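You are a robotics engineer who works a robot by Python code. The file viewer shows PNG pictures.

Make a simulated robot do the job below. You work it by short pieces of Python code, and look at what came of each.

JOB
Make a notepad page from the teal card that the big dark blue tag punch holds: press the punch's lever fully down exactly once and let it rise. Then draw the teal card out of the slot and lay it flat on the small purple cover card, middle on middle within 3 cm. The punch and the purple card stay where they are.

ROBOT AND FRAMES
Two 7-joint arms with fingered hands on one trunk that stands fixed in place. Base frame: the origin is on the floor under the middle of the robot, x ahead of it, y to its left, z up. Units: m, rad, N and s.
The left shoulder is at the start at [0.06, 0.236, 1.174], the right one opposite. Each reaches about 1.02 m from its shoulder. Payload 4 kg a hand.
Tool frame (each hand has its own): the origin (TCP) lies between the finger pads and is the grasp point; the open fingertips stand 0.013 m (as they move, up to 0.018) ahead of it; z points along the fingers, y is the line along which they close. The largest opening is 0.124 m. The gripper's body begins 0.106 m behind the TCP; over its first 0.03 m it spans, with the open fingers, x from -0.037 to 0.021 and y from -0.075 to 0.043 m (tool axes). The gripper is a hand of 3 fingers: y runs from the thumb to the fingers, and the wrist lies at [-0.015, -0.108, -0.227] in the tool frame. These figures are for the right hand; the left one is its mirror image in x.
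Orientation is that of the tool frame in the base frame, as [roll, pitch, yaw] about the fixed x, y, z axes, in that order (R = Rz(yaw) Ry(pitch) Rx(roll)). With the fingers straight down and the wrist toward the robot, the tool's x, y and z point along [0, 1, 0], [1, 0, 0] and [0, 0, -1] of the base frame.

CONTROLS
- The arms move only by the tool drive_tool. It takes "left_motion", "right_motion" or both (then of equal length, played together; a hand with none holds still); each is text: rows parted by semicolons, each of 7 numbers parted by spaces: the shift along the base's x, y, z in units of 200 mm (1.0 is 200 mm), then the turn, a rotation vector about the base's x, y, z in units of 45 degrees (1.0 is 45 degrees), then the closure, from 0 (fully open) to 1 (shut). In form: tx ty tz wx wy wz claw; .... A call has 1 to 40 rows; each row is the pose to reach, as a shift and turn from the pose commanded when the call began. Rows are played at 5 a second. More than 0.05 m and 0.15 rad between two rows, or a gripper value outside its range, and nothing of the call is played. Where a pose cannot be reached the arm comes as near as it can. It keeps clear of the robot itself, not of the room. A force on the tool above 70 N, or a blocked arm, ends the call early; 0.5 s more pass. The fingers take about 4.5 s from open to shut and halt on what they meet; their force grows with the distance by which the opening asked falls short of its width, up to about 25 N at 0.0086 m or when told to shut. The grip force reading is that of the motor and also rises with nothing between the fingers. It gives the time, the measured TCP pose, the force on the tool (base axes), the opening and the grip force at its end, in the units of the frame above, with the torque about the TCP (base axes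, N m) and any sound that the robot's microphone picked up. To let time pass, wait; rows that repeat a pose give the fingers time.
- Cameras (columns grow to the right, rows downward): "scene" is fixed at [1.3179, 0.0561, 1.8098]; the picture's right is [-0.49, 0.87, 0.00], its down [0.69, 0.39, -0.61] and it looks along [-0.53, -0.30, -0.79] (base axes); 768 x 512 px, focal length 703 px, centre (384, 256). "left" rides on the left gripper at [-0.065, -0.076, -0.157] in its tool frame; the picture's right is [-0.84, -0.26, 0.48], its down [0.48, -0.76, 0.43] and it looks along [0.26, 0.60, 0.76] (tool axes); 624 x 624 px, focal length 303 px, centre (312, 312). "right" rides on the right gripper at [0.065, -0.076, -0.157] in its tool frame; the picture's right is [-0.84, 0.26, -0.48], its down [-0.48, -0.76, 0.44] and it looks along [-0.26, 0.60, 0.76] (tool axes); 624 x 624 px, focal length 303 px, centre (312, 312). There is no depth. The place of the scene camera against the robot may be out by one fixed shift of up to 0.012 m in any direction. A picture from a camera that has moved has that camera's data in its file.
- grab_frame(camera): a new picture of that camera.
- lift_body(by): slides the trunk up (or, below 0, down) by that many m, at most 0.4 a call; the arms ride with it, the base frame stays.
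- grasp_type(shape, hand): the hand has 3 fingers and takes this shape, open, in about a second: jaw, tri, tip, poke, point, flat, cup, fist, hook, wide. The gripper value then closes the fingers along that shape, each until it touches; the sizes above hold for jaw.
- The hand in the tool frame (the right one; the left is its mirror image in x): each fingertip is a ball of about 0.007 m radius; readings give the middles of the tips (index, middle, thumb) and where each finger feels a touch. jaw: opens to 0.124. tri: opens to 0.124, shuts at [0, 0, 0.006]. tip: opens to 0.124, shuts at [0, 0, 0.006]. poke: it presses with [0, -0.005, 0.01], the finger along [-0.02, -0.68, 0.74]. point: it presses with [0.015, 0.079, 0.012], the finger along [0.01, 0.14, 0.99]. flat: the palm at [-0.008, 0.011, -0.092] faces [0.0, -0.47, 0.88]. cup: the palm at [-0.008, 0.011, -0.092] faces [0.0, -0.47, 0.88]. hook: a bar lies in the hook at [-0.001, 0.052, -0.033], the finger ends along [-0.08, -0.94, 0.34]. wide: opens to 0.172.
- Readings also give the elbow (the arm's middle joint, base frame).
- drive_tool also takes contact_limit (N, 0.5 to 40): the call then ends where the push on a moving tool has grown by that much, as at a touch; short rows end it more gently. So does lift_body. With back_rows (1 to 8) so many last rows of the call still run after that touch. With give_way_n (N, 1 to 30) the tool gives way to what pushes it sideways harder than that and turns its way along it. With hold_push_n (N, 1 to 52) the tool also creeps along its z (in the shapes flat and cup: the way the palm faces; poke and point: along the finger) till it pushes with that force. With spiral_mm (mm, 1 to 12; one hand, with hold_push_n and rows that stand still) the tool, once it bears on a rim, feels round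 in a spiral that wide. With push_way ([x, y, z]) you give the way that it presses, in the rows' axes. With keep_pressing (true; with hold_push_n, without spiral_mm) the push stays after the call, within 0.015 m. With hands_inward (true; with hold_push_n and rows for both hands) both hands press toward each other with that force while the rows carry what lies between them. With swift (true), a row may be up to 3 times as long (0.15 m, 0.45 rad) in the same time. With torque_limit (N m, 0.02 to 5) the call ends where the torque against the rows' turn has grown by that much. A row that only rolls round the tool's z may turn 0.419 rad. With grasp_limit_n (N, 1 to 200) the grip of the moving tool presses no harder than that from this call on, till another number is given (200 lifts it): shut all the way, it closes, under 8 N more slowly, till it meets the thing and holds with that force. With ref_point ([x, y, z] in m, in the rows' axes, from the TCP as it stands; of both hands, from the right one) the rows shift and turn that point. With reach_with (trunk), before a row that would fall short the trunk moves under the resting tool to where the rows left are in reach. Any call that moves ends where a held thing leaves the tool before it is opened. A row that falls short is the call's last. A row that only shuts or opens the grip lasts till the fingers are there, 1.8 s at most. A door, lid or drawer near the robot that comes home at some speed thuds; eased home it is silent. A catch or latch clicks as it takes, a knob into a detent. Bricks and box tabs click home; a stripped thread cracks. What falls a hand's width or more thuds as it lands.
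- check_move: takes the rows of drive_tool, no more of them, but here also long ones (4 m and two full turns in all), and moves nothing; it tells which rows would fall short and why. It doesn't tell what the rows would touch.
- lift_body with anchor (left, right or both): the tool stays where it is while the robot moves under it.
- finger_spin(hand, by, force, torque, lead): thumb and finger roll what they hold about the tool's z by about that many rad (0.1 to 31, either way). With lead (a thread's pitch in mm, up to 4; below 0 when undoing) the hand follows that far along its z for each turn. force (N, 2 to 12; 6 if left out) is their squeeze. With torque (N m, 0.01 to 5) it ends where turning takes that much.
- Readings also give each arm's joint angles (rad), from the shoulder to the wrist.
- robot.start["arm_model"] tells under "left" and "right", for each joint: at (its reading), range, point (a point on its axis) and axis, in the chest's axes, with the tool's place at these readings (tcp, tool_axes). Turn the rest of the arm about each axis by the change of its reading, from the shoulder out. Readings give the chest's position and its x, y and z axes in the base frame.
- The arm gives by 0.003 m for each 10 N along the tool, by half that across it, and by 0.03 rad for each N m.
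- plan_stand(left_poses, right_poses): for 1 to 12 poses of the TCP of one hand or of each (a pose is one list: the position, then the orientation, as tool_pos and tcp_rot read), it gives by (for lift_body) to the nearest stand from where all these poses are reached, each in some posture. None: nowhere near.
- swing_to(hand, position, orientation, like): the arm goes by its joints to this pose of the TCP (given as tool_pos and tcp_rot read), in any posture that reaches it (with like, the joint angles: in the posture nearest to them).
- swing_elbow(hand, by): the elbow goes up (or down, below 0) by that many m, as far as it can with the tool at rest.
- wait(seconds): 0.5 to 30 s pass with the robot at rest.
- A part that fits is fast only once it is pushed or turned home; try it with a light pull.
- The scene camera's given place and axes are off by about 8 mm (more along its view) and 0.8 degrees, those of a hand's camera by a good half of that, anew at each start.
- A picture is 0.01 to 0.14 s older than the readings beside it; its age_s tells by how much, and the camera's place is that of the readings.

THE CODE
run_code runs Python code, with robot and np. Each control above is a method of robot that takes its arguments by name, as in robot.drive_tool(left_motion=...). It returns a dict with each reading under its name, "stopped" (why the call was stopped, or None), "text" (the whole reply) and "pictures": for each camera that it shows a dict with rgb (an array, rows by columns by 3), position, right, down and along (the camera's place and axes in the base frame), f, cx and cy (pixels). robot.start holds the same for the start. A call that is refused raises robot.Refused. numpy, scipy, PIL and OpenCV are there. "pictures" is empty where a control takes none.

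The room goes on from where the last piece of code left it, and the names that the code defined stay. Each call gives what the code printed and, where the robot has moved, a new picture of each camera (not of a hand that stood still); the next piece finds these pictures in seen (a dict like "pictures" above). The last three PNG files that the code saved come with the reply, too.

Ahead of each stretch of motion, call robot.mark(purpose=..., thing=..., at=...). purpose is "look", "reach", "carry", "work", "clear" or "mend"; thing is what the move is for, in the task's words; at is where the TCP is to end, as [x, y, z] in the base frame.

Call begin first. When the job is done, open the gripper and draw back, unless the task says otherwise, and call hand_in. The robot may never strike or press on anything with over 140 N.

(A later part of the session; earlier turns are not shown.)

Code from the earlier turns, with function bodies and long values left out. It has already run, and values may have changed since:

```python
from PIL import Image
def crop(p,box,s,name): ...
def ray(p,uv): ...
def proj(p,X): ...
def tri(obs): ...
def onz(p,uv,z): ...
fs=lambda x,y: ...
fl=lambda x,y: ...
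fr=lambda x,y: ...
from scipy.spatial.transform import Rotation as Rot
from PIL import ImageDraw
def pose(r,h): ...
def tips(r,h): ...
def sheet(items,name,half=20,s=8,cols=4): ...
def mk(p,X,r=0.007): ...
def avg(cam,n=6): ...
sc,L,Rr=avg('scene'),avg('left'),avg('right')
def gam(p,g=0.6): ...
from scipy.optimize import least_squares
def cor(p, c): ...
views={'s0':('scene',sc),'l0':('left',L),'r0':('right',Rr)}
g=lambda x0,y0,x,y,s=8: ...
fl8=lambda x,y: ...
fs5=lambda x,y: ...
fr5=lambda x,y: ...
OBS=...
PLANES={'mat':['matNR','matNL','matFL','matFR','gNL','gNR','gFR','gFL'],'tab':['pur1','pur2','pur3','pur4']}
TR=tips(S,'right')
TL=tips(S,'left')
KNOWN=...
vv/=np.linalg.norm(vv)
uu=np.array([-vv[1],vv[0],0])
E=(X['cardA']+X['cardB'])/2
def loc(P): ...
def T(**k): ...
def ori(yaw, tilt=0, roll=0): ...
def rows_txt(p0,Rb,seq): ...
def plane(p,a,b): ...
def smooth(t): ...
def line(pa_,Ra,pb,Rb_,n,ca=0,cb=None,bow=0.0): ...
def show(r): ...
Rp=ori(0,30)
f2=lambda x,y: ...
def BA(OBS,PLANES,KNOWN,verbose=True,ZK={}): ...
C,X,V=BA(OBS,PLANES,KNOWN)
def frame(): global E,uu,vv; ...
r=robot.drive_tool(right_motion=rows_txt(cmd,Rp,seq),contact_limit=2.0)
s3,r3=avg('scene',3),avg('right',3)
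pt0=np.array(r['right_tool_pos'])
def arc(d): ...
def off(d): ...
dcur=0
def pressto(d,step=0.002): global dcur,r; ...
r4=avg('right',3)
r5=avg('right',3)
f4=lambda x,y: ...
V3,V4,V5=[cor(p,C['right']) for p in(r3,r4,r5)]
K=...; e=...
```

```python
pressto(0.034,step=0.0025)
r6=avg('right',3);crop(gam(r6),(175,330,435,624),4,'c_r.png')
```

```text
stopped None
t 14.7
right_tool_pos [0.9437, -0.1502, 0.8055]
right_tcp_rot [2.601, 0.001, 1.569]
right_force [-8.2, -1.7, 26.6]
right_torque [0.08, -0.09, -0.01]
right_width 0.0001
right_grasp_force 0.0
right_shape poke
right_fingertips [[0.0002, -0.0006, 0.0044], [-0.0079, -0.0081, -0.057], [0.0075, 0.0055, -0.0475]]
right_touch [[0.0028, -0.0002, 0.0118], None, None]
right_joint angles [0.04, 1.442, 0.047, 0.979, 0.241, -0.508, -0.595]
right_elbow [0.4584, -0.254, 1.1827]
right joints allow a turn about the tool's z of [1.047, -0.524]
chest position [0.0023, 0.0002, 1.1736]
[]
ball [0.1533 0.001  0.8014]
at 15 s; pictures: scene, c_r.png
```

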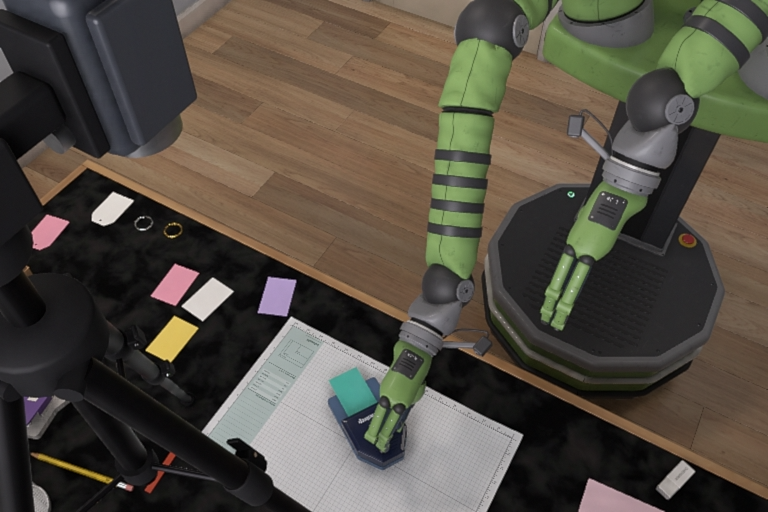

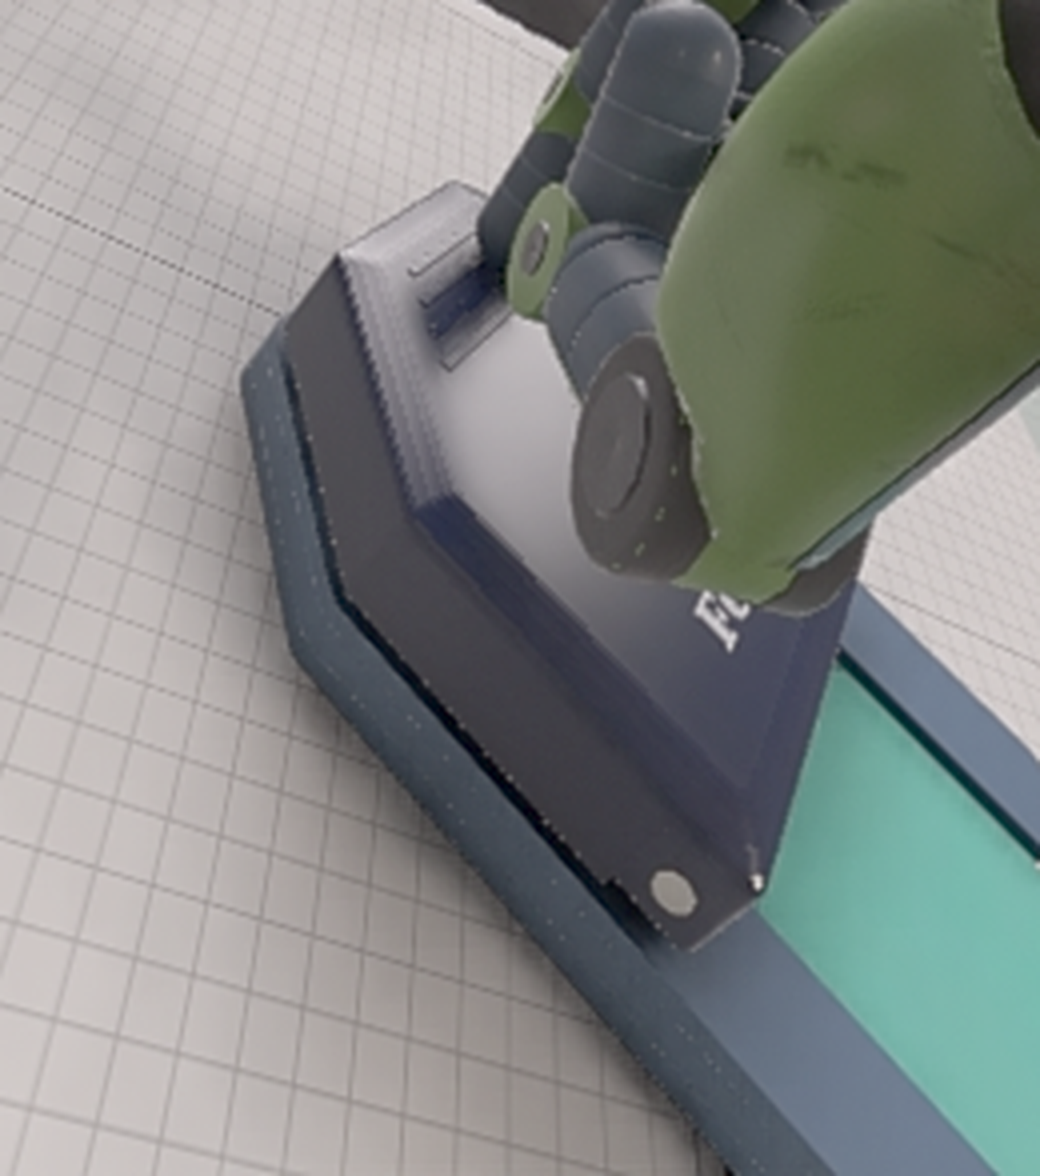

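```python
for nm,a2,a3,a0,al in(('tip bottom',f2(157,215),f4(277,272),None,fl8(103,488)),('shoulder bottom',f2(165,575),f4(298,590),fr(152,365),fl8(283,590))):
    obs=[(V['r2'],np.array(a2)),(V3,np.array(a3)+[0.2,-2.5]),(V['l0'],np.array(al))]
    if a0: obs.append((V['r0'],np.array(a0)))
    K2,e=tri(obs);print(nm,loc(K2),e,'->',loc(X['pin']+Rot.from_rotvec(-vv*np.radians(14)).apply(K2-X['pin'])))
print('top corner down',loc(X['pin']+Rot.from_rotvec(-vv*np.radians(14)).apply(K-X['pin'])))
V6=cor(r6,C['right']);dp=proj(V6,X['pin'])-f4(673,893)
Kd=X['pin']+Rot.from_rotvec(-vv*np.radians(14)).apply(K-X['pin'])
for dz in(0,.012,.014,.016,.018): print(dz,round(Kd[2]-dz,4),np.round((proj(V6,Kd-[0,0,dz])-dp-[175,330])*4))
s6=avg('scene',4);crop(gam(s6),(310,350,430,480),8,'c_s.png')
```

```text
tip bottom [ 0.163  -0.0291  0.8079] [array([0.2, 1.7]), array([1.6, 1.3]), array([-1.4, -0. ])] -> [ 0.1665 -0.0291  0.7887]
shoulder bottom [ 0.1338 -0.0383  0.7806] [array([-0.2,  3.1]), array([-1.6, -0.2]), array([-0.1,  0.3]), array([ 0.9, -0.8])] -> [ 0.1316 -0.0383  0.7693]
top corner down [ 0.1672 -0.0176  0.7915]
0 0.7915 [336. 263.]
0.012 0.7795 [297. 317.]
0.014 0.7775 [290. 326.]
0.016 0.7755 [284. 335.]
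0.018 0.7735 [278. 343.]
at 15 s; pictures: c_s.png
```

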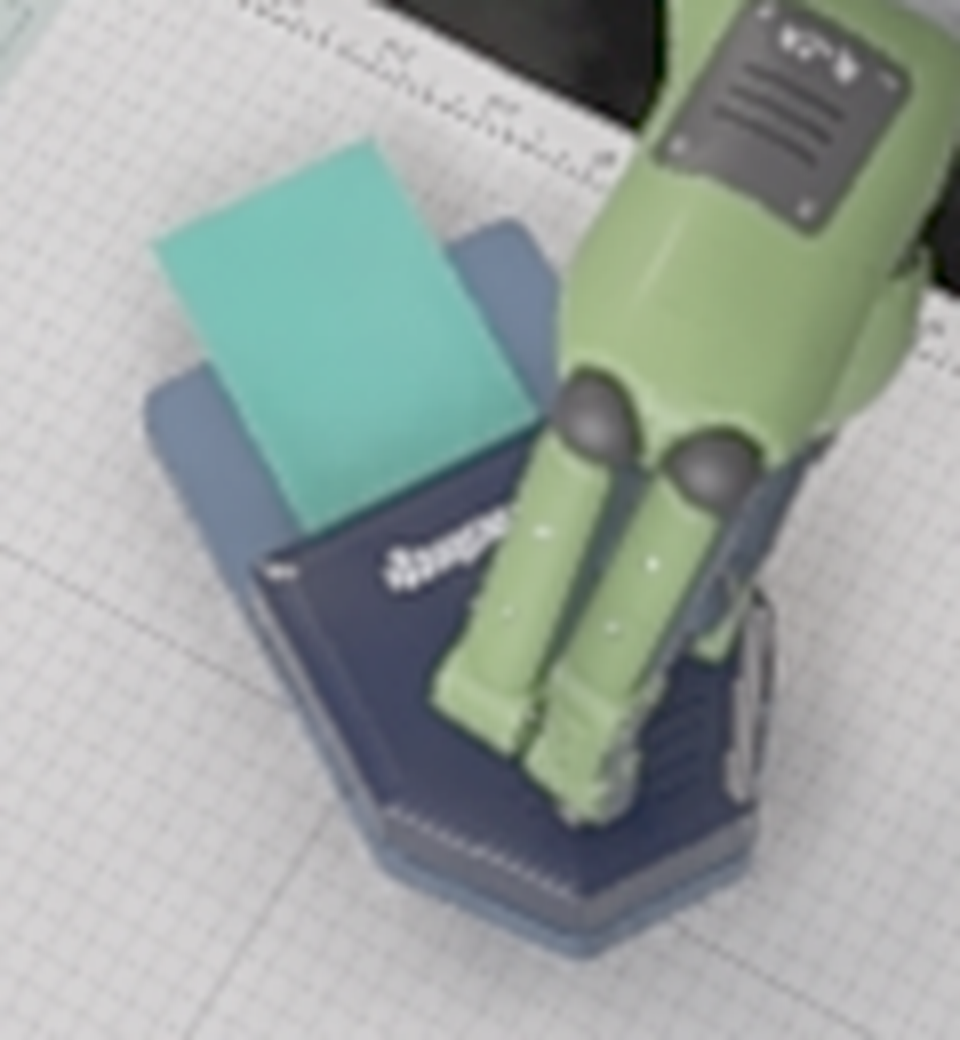

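```python
robot.mark(purpose='clear',thing="the tag punch's lever",at=[float(x) for x in pt0+[0,0,0.012]])
seq=[(off(d),Rp,0) for d in(0.030,0.024,0.018,0.012,0.006,0.0)]+[(np.array([0,0,0.007]),Rp,0),(np.array([0,0,0.014]),Rp,0)]
r=robot.drive_tool(right_motion=rows_txt(off(dcur),Rp,seq));show(r)
r7=avg('right',3);rd7=r
yaw=np.degrees(np.arctan2(vv[1],vv[0]));Rg=ori(yaw)
gp=E+0.012*uu;gp[2]=0.783
robot.mark(purpose='reach',thing='the teal card',at=[float(x) for x in gp])
p0,Rb=pose(r,'right');tgt=gp+[0,0,0.055]
r=robot.drive_tool(right_motion=rows_txt(p0,Rp,line(p0,Rp,tgt,Rg,10,bow=0.008)));show(r)
r=robot.grasp_type(shape='jaw',hand='right');show(r);print(tgt)
```

```text
stopped None
t 16.8
right_tool_pos [0.9379, -0.1544, 0.8359]
right_tcp_rot [2.619, 0.003, 1.574]
right_force [0.5, 0.1, 0.7]
right_torque [-0.03, 0.0, 0.01]
right_width 0.0001
right_grasp_force 0.0
right_shape poke
right_fingertips [[0.0, 0.0002, 0.005], [-0.0079, -0.0081, -0.057], [0.0075, 0.0055, -0.0475]]
right_joint angles [0.021, 1.347, 0.031, 1.079, 0.281, -0.499, -0.611]
right_elbow [0.4546, -0.257, 1.2213]
right joints allow a turn about the tool's z of [1.222, -0.698]
chest position [0.0027, -0.0006, 1.1744]
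[]
stopped None
t 19.1
right_tool_pos [0.873, -0.2717, 0.8378]
right_tcp_rot [3.141, 0.003, 1.03]
right_force [-0.2, -0.3, 0.9]
right_torque [-0.05, -0.01, 0.01]
right_width 0.0001
right_grasp_force 0.0
right_shape poke
right_fingertips [[0.0, 0.0002, 0.005], [-0.0079, -0.0081, -0.057], [0.0075, 0.0055, -0.0475]]
right_joint angles [0.042, 1.251, 0.0, 0.962, 1.909, -0.616, -1.798]
right_elbow [0.451, -0.28, 1.2517]
right joints allow a turn about the tool's z of [0.698, -0.698]
chest position [0.0027, -0.0008, 1.1748]
[]
stopped None
t 20.0
right_tool_pos [0.8732, -0.2717, 0.8381]
right_tcp_rot [3.141, 0.003, 1.03]
right_force [1.0, -0.2, 0.4]
right_torque [-0.01, 0.01, -0.02]
right_width 0.1178
right_grasp_force 0.1
right_shape jaw
right_fingertips [[0.0073, 0.0664, 0.0055], [-0.0092, 0.0626, 0.0058], [0.0005, -0.066, 0.0026]]
right_joint angles [0.04, 1.251, 0.0, 0.96, 1.908, -0.618, -1.798]
right_elbow [0.4502, -0.2791, 1.2508]
chest position [0.0027, -0.0007, 1.1748]
[]
[ 0.87164263 -0.27055716  0.838     ]
at 20 s; pictures: scene, right
```

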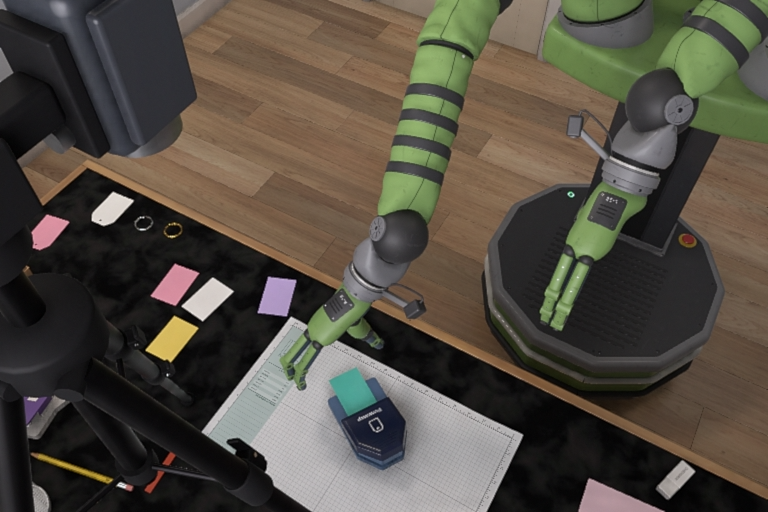

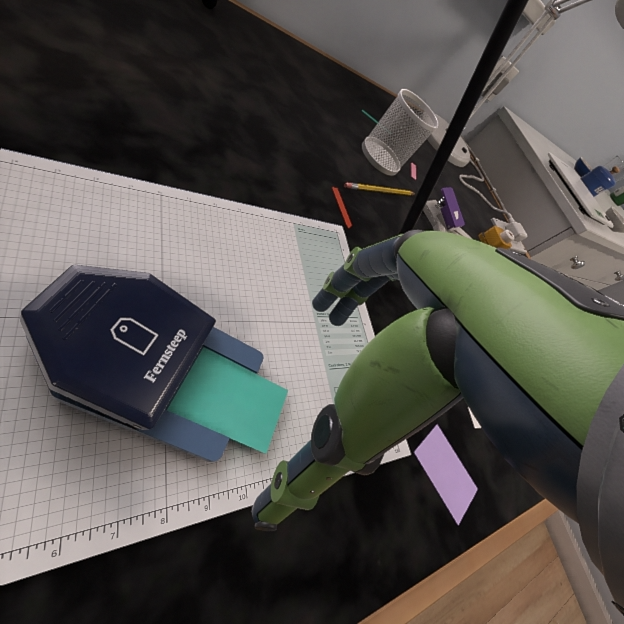

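```python
s8,l8,r8=avg('scene',4),avg('left',4),avg('right',4);rd8=r
v=cor(r8,C['right'])
nm=('hole','iconA','iconB','cardA','cardB','baseA','baseB','matNR','matFR','pur2','pur3','pur4')
it=[(gam(r8,.8),proj(v,X[n]),[proj(v,X[n])]) for n in nm]
sheet(it,'tips.png')
crop(gam(l8),(385,135,624,345),5,'c_l.png')
crop(gam(s8),(310,350,430,480),8,'c_s.png')
```

```text
at 20 s; pictures: tips.png, c_l.png, c_s.png
```

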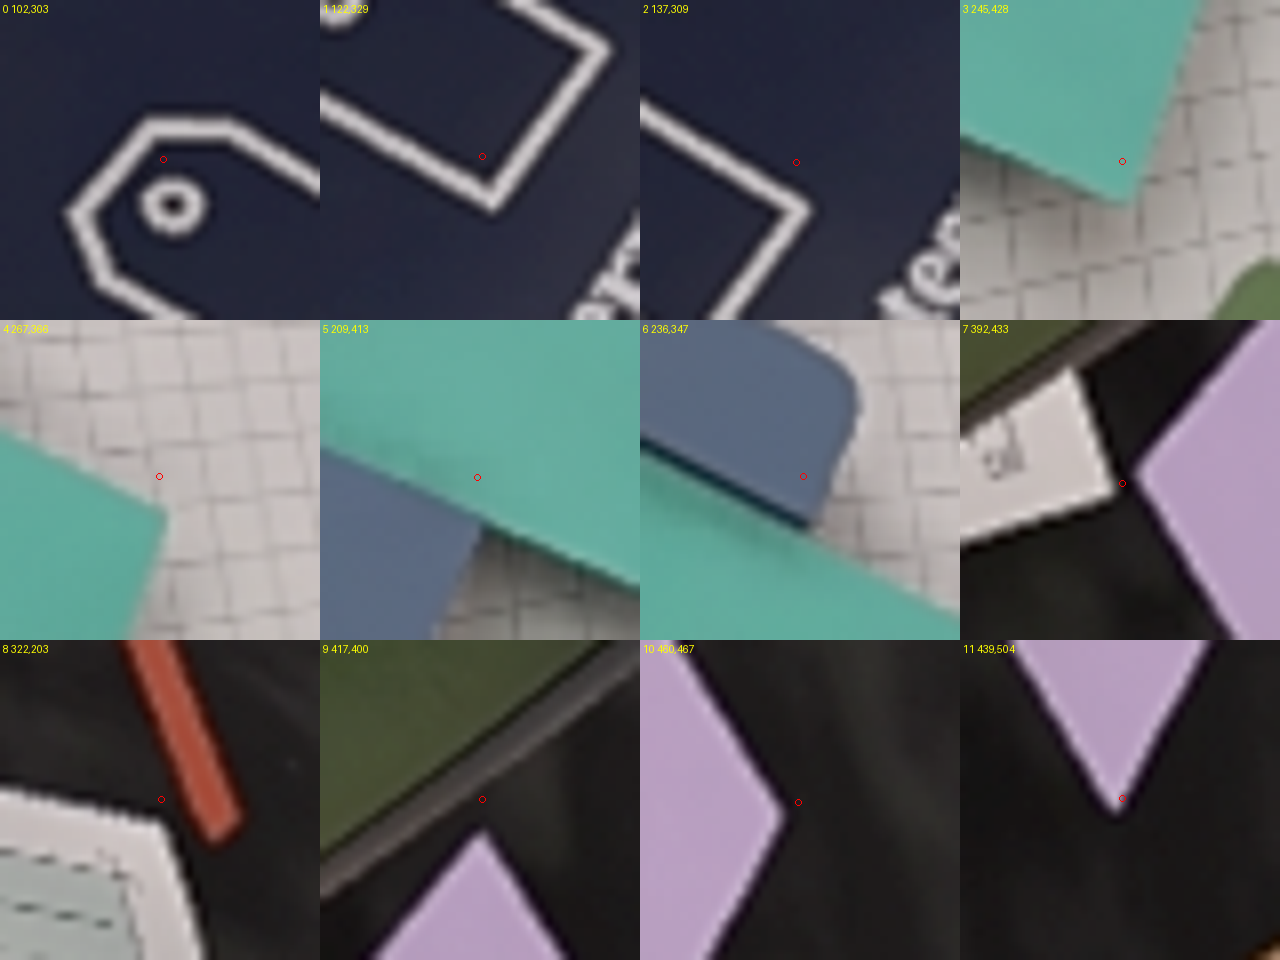

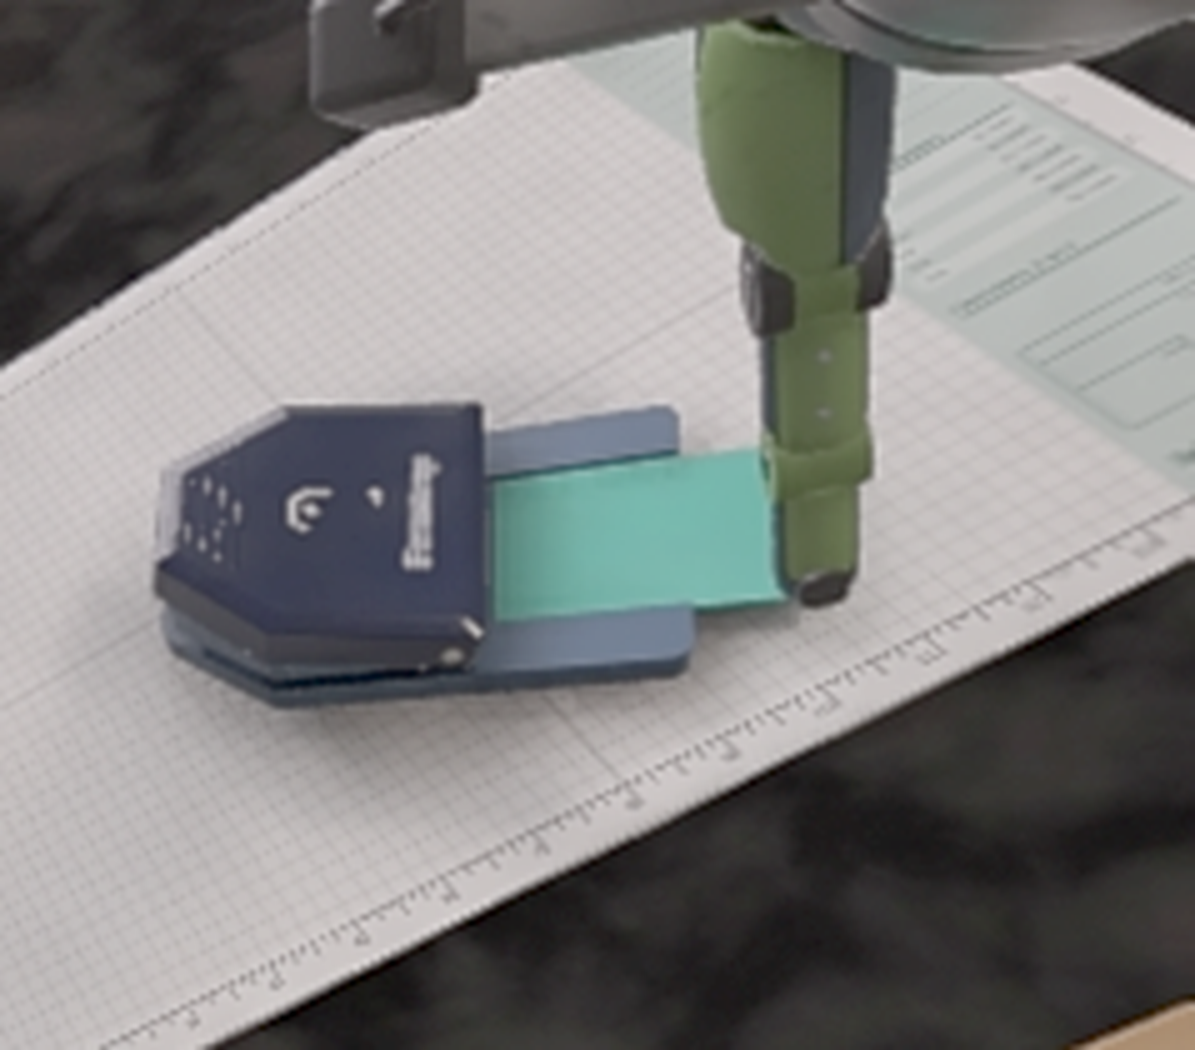

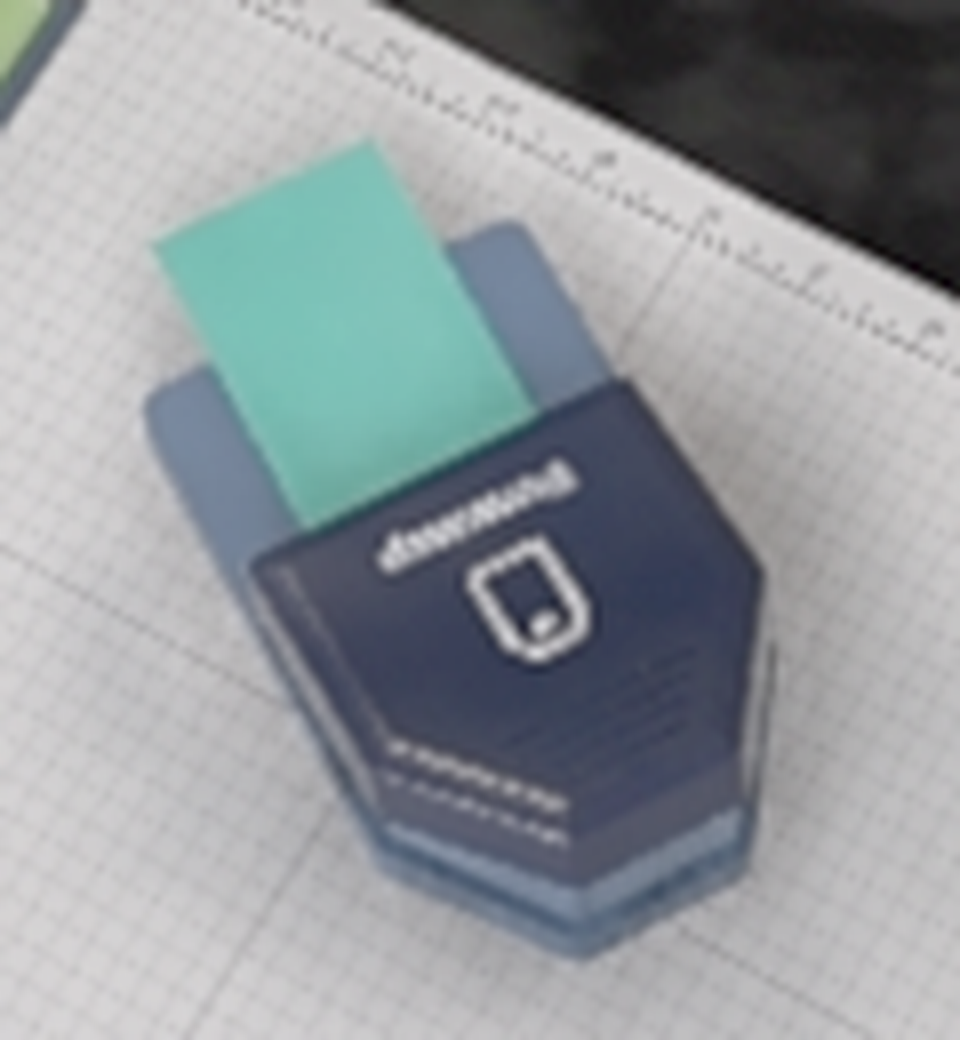

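```python
views['r8']=('right',r8);views['r3']=('right',r3)
for n,o in dict(hole=g(102,303,173,205),iconA=g(122,329,491,203),iconB=g(137,309,801,209),cardA=g(245,428,1131,206),cardB=g(267,366,169,513),baseA=g(209,413,484,522),baseB=g(236,347,814,518),matNR=g(392,433,1116,493),matFR=g(322,203,161,823),pur2=g(417,400,484,826),pur3=g(460,467,786,816),pur4=g(439,504,1116,817),pur1=g(392,433,1133,472)).items(): OBS[n]['r8']=o
OBS['hole']['r3']=f4(563,410);OBS['pin']['r3']=f4(545,900);OBS['baseB']['r3']=f4(934,856)
SH={'r8':0.0006*uu};MOV=('hole','iconA','iconB','cardA','cardB','baseA','baseB','pin')
def BA(OBS,PLANES,KNOWN,verbose=True,ZK={}):
    names=list(OBS);cams=['scene','left','right'];pl=list(PLANES);hv=[v for v in views if views[v][0]!='scene']
    X0=[tri([(views[v][1],np.array(uv)) for v,uv in OBS[n].items()])[0] for n in names]
    n1=18+3*len(names);n2=n1+len(pl)
    x0=np.r_[np.zeros(18),np.ravel(X0),[0.76]*len(pl),np.zeros(6*len(hv))]
    def un(x):
        C={c:x[6*i:6*i+6] for i,c in enumerate(cams)};D={v:x[n2+6*i:n2+6*i+6] for i,v in enumerate(hv)}
        V={v:cor(p,C[c]+D.get(v,0)) for v,(c,p) in views.items()}
        return C,D,V,dict(zip(names,x[18:n1].reshape(-1,3)))
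    sh=lambda v,n:SH.get(v,0) if n in MOV else 0
    def res(x):
        C,D,V,X=un(x);r=[]
        for n in names:
            for v,uv in OBS[n].items(): r+=list((proj(V[v],X[n]+sh(v,n))-uv)/0.4)
        for i,k in enumerate(pl):
            r+=[(X[n][2]-x[n1+i])/0.0002 for n in PLANES[k]]
        for v,Xk,uv,s in KNOWN: r+=list((proj(V[v],Xk)-uv)/s)
        r+=list(C['scene']/np.r_[.008,.008,.012,.008,.008,.008])
        for c in('left','right'): r+=list(C[c]/np.r_[.003,.003,.004,.006,.006,.006])
        for v in D: r+=list(D[v]/np.r_[.0008,.0008,.0008,.002,.002,.002])
        for n,(z,s) in ZK.items(): r.append((X[n][2]-z)/s)
        return np.array(r)
    s=least_squares(res,x0,x_scale=0.01,loss='soft_l1',f_scale=2);x=s.x
    cov=np.linalg.inv(s.jac.T@s.jac);sd=np.sqrt(np.diag(cov));C,D,V,X=un(x)
    if verbose:
        for c in C: print(c,np.round(C[c],4))
        for c in D: print(c,np.round(D[c],4))
        for i,n in enumerate(names): print(n,np.round(X[n],4),np.round(sd[18+3*i:21+3*i]*1000,1),{v:tuple(np.round(proj(V[v],X[n]+sh(v,n))-uv,1).tolist()) for v,uv in OBS[n].items()})
    print(dict(zip(pl,np.round(x[n1:n2],4))),'cost',s.cost)
    return C,X,V
C,X,V=BA(OBS,PLANES,KNOWN,False);frame()
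C,X,V=BA(OBS,PLANES,KNOWN,ZK={'hole':(0.803,0.001)});frame()
for n in('hole','pin','baseA','baseB'):print(n,loc(X[n]))
v=cor(r8,C['right']);m=[mk(v,t) for t in tips(r,'right')];vl=cor(l8,C['left']);ml=[mk(vl,t) for t in tips(r,'right')];ms=[mk(V['s0'],t) for t in tips(r,'right')]
v0=cor(Rr,C['right']);m0=[mk(v0,t) for t in TR];v1=cor(L,C['left']);m1=[mk(v1,t) for t in TL]
mid=lambda m:(np.array(m[0][:2])+m[1][:2])/2
sheet([(Rr,mid(m0),m0),(Rr,m0[2],m0),(L,mid(m1),m1),(L,m1[2],m1),(r8,mid(m),m),(l8,ml[2],ml),(s8,mid(ms),ms),(s8,ms[2],ms)],'tips.png',half=30,s=6)
```

```text
{'mat': np.float64(0.7647), 'tab': np.float64(0.7612)} cost 34.32853610239672
w 0.05076227273863021
[ 0.86275262 -0.2794156   0.77307557] [0.51629879 0.85640852 0.        ] [ 0.85640852 -0.51629879  0.        ] -31.084307400805628
scene [ 0.0031 -0.0079  0.0239 -0.0016 -0.0037 -0.0019]
left [-0.0009  0.0049  0.0008  0.004   0.0053  0.0035]
right [ 0.0018 -0.0045 -0.0035 -0.0013  0.0014 -0.0076]
l0 [-0.0001  0.0003  0.      0.0004  0.0005  0.0004]
r0 [ 0.0002  0.0007  0.0002 -0.0006 -0.0006  0.0001]
r2 [ 0.0002  0.0001 -0.0006 -0.0005 -0.0005 -0.0005]
r8 [-0.0005 -0.0011  0.      0.0009  0.001   0.0005]
r3 [ 0.0002 -0.0001  0.0002  0.0001  0.0003 -0.0008]
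cardA [ 0.841  -0.2663  0.7723] [1.2 1.3 1.2] {'s0': (0.2, -0.5), 'l0': (-0.1, 0.2), 'r0': (0.3, 0.1), 'r8': (-0.1, -0.2)}
cardB [ 0.8845 -0.2926  0.7724] [1.2 1.4 1.1] {'s0': (-0.0, -0.6), 'l0': (0.1, -0.0), 'r0': (0.1, 0.2), 'r2': (-0.0, -0.1), 'r8': (-0.2, -0.0)}
hole [ 0.9268 -0.175   0.8032] [1.4 1.4 0.9] {'s0': (0.4, -0.1), 'l0': (-0.0, -0.7), 'r0': (0.2, 0.4), 'r2': (0.1, -0.3), 'r8': (-0.1, 0.1), 'r3': (-0.2, 0.2)}
iconA [ 0.9114 -0.1857  0.7993] [1.3 1.4 1. ] {'s0': (-0.4, -0.1), 'l0': (-0.6, -0.1), 'r0': (0.0, -0.0), 'r2': (-0.0, 0.0), 'r8': (0.0, 0.1)}
iconB [ 0.9241 -0.1935  0.7991] [1.3 1.4 1. ] {'s0': (0.2, 0.0), 'l0': (-0.3, 0.4), 'r0': (0.1, -0.0), 'r2': (0.0, -0.0), 'r8': (0.2, -0.0)}
matNR [ 0.8098 -0.4173  0.764 ] [1.3 1.4 1.1] {'s0': (-0.3, 0.8), 'r0': (0.3, -0.3), 'r8': (0.1, 0.5)}
matNL [0.811  0.0167 0.764 ] [1.6 1.7 1.1] {'s0': (-0.3, 0.8), 'l0': (0.3, 0.7)}
matFL [1.0912 0.0154 0.7639] [2.5 1.9 1.1] {'l0': (0.3, -0.1), 'r0': (-0.0, -0.1), 'r2': (-0.1, -0.1)}
matFR [ 1.0914 -0.418   0.7639] [1.9 1.7 1.1] {'l0': (0.0, -0.2), 'r0': (-0.4, -0.2), 'r8': (0.2, 0.0)}
gNL [0.8244 0.0038 0.7639] [1.6 1.7 1.1] {'s0': (0.1, -0.2), 'l0': (-0.1, -0.2)}
gNR [ 0.823  -0.4042  0.764 ] [1.3 1.4 1.1] {'s0': (-0.2, 0.0), 'r0': (-0.3, 0.1)}
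gFR [ 1.0777 -0.4052  0.764 ] [2.  1.6 1.1] {'l0': (-0.1, 0.0), 'r0': (0.0, 0.2)}
gFL [1.079  0.0022 0.7639] [2.4 1.9 1.1] {'l0': (0.3, -0.4), 'r0': (-0.1, -0.3), 'r2': (-0.1, 0.1)}
pur1 [ 0.8115 -0.4249  0.7605] [1.3 1.3 1.2] {'s0': (0.0, -0.4), 'r0': (-0.2, 0.1), 'r8': (-0.0, -0.2)}
pur2 [ 0.8313 -0.474   0.7605] [1.3 1.4 1.2] {'s0': (-0.1, -0.6), 'r0': (-0.1, 0.0), 'r8': (-0.3, -0.1)}
pur3 [ 0.7588 -0.503   0.7605] [1.3 1.3 1.2] {'s0': (0.1, 0.7), 'r0': (0.1, -0.0), 'r8': (0.3, 0.1)}
pur4 [ 0.7393 -0.4539  0.7605] [1.3 1.3 1.2] {'s0': (-0.1, 0.4), 'r0': (-0.1, 0.2), 'r8': (0.1, 0.0)}
pin [ 0.8712 -0.1834  0.7844] [1.3 1.4 1.1] {'l0': (-0.1, 0.1), 'r0': (-0.1, 0.2), 'r2': (0.0, 0.1), 'r3': (0.0, -0.1)}
baseB [ 0.9015 -0.2671  0.7751] [1.3 1.4 1.1] {'l0': (0.2, 0.1), 'r0': (0.2, -0.2), 's0': (0.1, 0.2), 'r2': (-0.0, 0.3), 'r8': (-0.4, -0.3), 'r3': (0.2, -0.1)}
baseA [ 0.8561 -0.2401  0.7745] [1.3 1.3 1.1] {'l0': (0.1, 0.0), 'r0': (-0.1, 0.1), 's0': (0.3, 0.0), 'r8': (0.1, -0.1)}
{'mat': np.float64(0.764), 'tab': np.float64(0.7605)} cost 34.44712130015901
w 0.05081813379375824
[ 0.86271902 -0.27942956  0.77231528] [0.51641774 0.8563368  0.        ] [ 0.8563368  -0.51641774  0.        ] -31.092265780820817
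hole [0.1225 0.0009 0.8032]
pin [ 0.0866 -0.0424  0.7844]
baseA [ 0.0302 -0.026   0.7745]
baseB [0.0306 0.0268 0.7751]
at 20 s; pictures: tips.png
```

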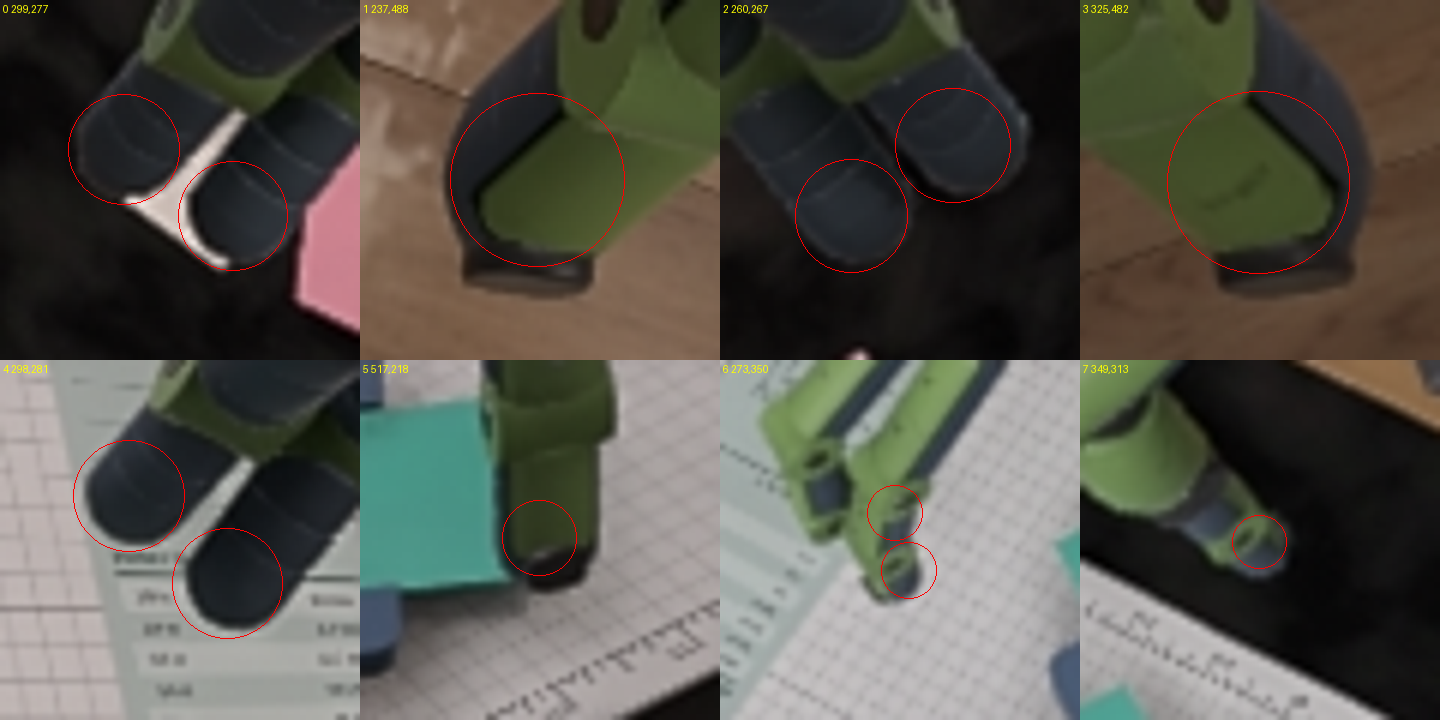

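```python
E=E+0.0006*uu
gp=E+0.0125*uu;gp[2]=0.783
robot.mark(purpose='reach',thing='the teal card',at=[float(x) for x in gp])
p0,Rb=pose(r,'right');tgt=gp+[0,0,0.014]
r=robot.drive_tool(right_motion=rows_txt(p0,Rg,line(p0,Rg,tgt,Rg,11,0.03,0.46)));show(r);print(tgt,[loc(t) for t in tips(r,'right')])
s9,l9,r9=avg('scene',3),avg('left',3),avg('right',3);rd9=r
def over(p,v,box,s,name,pts=(),balls=(),g_=0.8):
    im=Image.fromarray(gam(p,g_)['rgb']).crop(box);im=im.resize((im.width*s,im.height*s),Image.BICUBIC);d=ImageDraw.Draw(im)
    for P in pts:
        u,w=(proj(v,P)-box[:2])*s;d.ellipse((u-3,w-3,u+3,w+3),outline=(255,0,0))
    for P in balls:
        a,b,c=mk(v,P);u,w,c=(a-box[0])*s,(b-box[1])*s,c*s;d.ellipse((u-c,w-c,u+c,w+c),outline=(255,255,0))
    im.save(name)
cp=[X[n]+0.0006*uu for n in('cardA','cardB','baseA','baseB')]
over(r9,cor(r9,C['right']),(200,300,380,490),6,'c_r.png',cp,tips(r,'right'))
over(l9,cor(l9,C['left']),(480,180,600,290),8,'c_l.png',cp,tips(r,'right'))
over(s9,V['s0'],(300,330,410,420),9,'c_s.png',cp,tips(r,'right'))
```

```text
stopped None
t 22.8
right_tool_pos [0.8677, -0.2672, 0.7967]
right_tcp_rot [3.141, 0.003, 1.03]
right_force [-0.2, -0.4, 0.6]
right_torque [-0.02, 0.01, 0.02]
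right_width 0.0669
right_grasp_force 0.1
right_shape jaw
right_fingertips [[0.0073, 0.0392, 0.0037], [-0.0085, 0.0393, 0.0038], [0.0001, -0.0422, 0.0061]]
right_joint angles [0.047, 1.318, -0.021, 0.939, 1.868, -0.583, -1.737]
right_elbow [0.4516, -0.275, 1.2262]
right joints allow a turn about the tool's z of [0.524, -0.698]
chest position [0.0027, -0.0007, 1.1748]
[]
[ 0.86948409 -0.26821155  0.797     ] [array([0.0198, 0.0371, 0.793 ]), array([0.004 , 0.0373, 0.7929]), array([ 0.0124, -0.0442,  0.7906])]
at 23 s; pictures: scene, right, c_r.png, c_l.png, c_s.png
```

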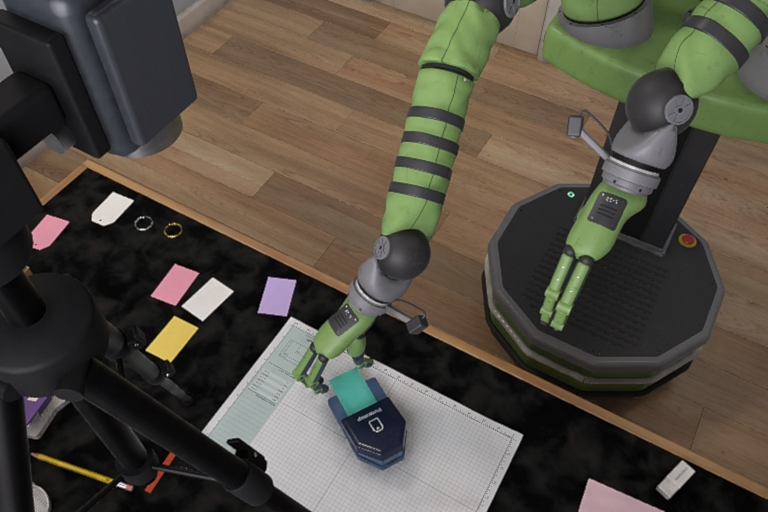

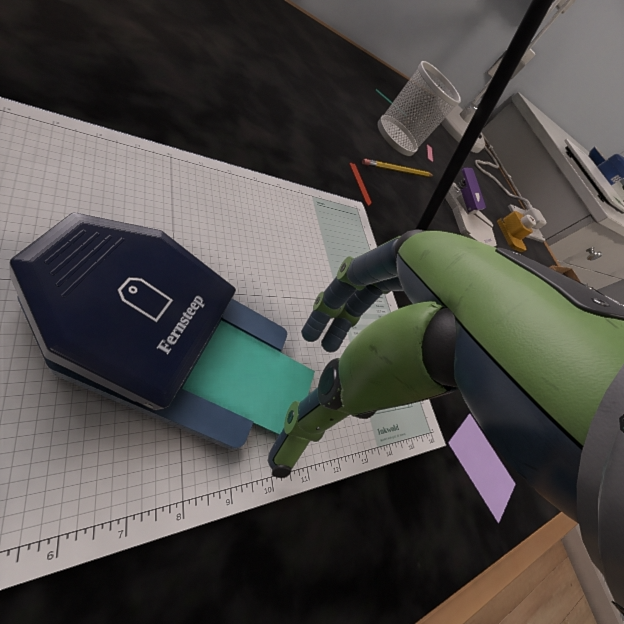

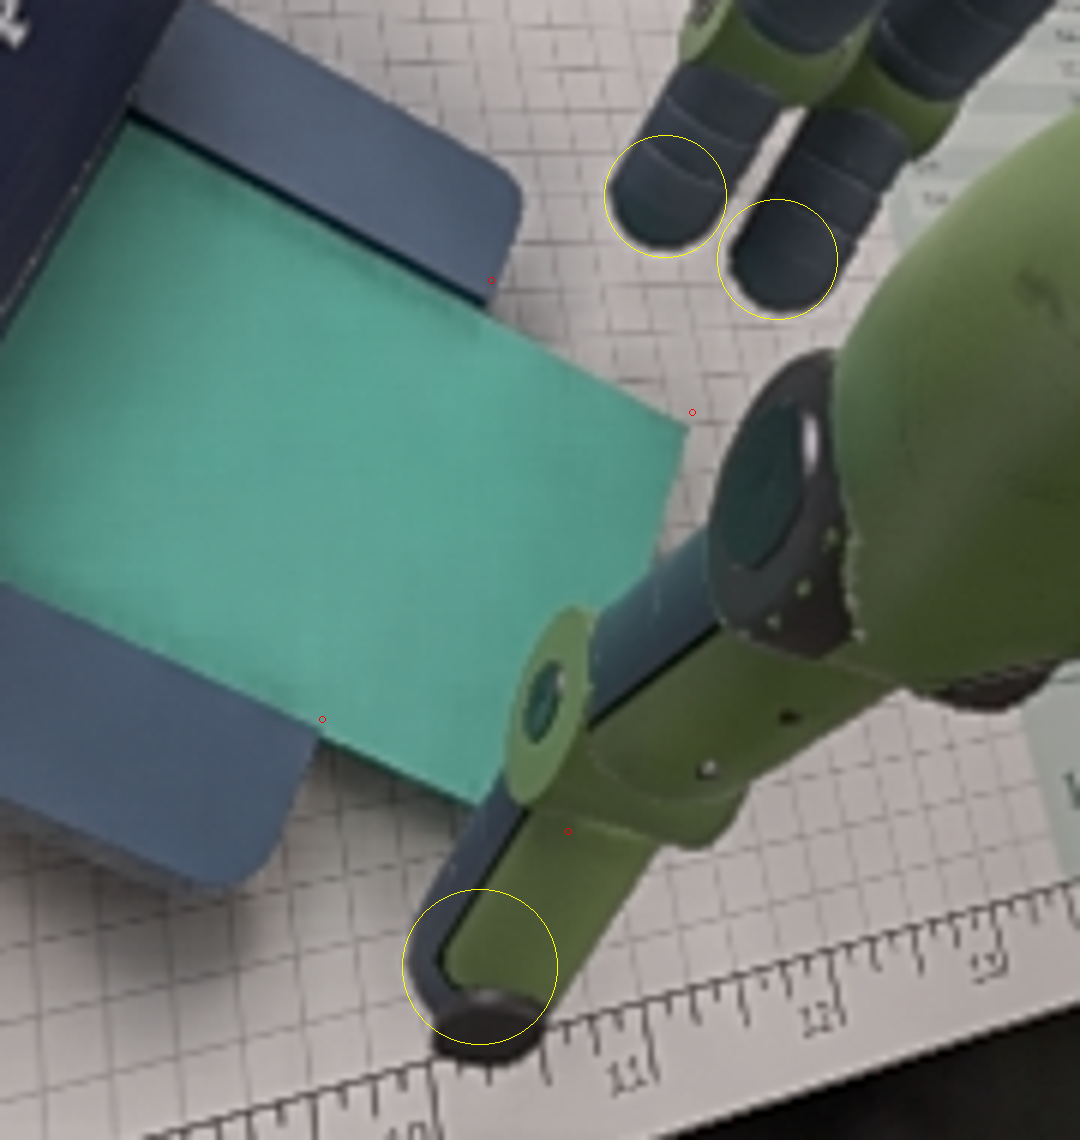

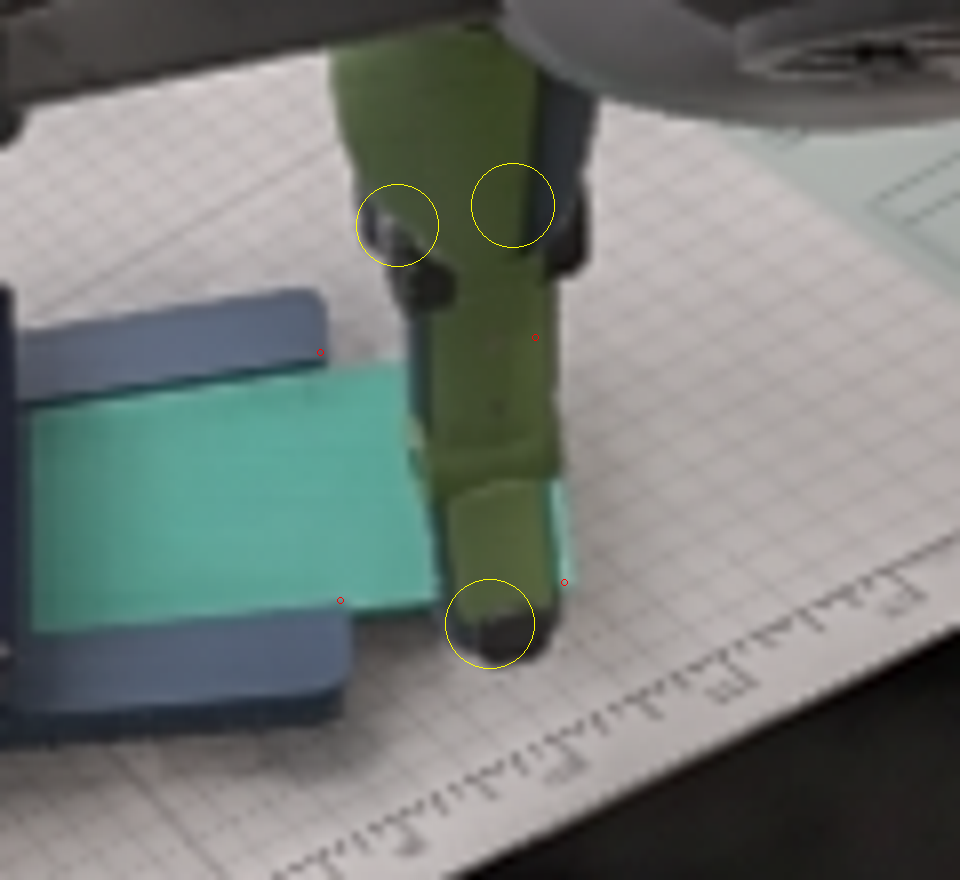

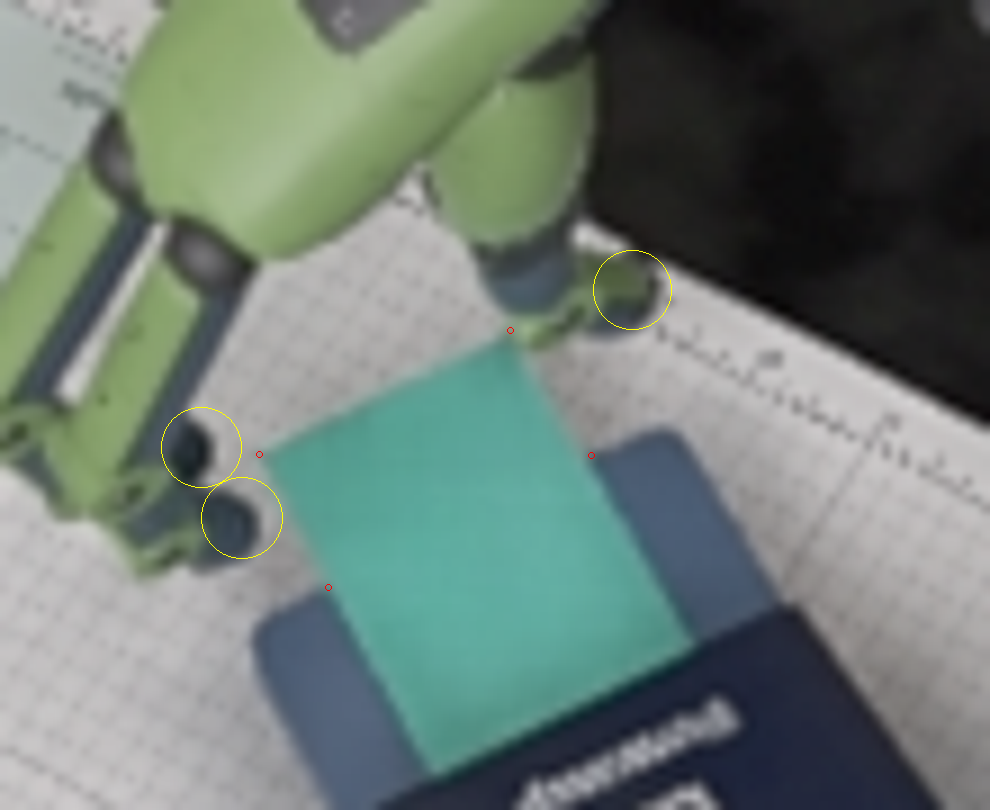

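```python
v9=cor(r9,C['right']);vl9=cor(l9,C['left'])
a9=lambda x,y:np.array((200+x/6,300+y/6));b9=lambda x,y:np.array((480+x/8,180+y/8));c9=lambda x,y:np.array((300+(x+18)/9,330+(y-6)/9))
p9,R9=pose(rd9,'right')
def tl(P): return np.round(R9.T@(P-p9),4)
P,e=tri([(v9,a9(545,703)),(V['s0'],c9(563,322)),(vl9,b9(412-6,435-8))]);print('thumb IP cap',tl(P),e)
P,e=tri([(v9,np.array((319.,302.))),(V['s0'],c9(172,556))]);print('index DIP cap',tl(P),e)
P,e=tri([(v9,np.array((344.,267.))),(V['s0'],c9(130,495))]);print('index PIP cap',tl(P),e)
P,e=tri([(v9,a9(765,490)),(vl9,b9(372-6,225-8))]);print('thumb MCP cap',tl(P),e)
# open hand
p8,R8=pose(rd8,'right');v8=cor(r8,C['right']);vl8=cor(l8,C['left'])
P,e=tri([(v8,np.array((279.,481.))),(vl8,np.array((385+765/5-0.7,135+465/5-1)))]);print('open IP',np.round(R8.T@(P-p8),4),e)
crop(gam(r9,.7),(255,240,435,490),5,'c_r.png')
crop(gam(s9,.7),(285,320,395,405),10,'c_s.png')
crop(gam(s8,.7),(275,300,395,400),10,'c_l.png')
```

```text
thumb IP cap [ 0.0125 -0.0256 -0.0219] [array([ 1.6, -3.7]), array([-0.1, -0.8]), array([-1.2,  1.7])]
index DIP cap [ 0.0155  0.0524 -0.0128] [array([-1.2, -0.2]), array([-0.2, -0.4])]
index PIP cap [ 0.0183  0.0586 -0.0452] [array([-0.2, -0.1]), array([-0., -0.])]
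thumb MCP cap [ 0.0195 -0.0234 -0.0682] [array([ 4.8, -2.5]), array([-1.2,  1.8])]
open IP [ 0.0105 -0.0573 -0.0255] [array([-0.3,  0. ]), array([ 0.1, -0.1])]
at 23 s; pictures: c_r.png, c_s.png, c_l.png
```

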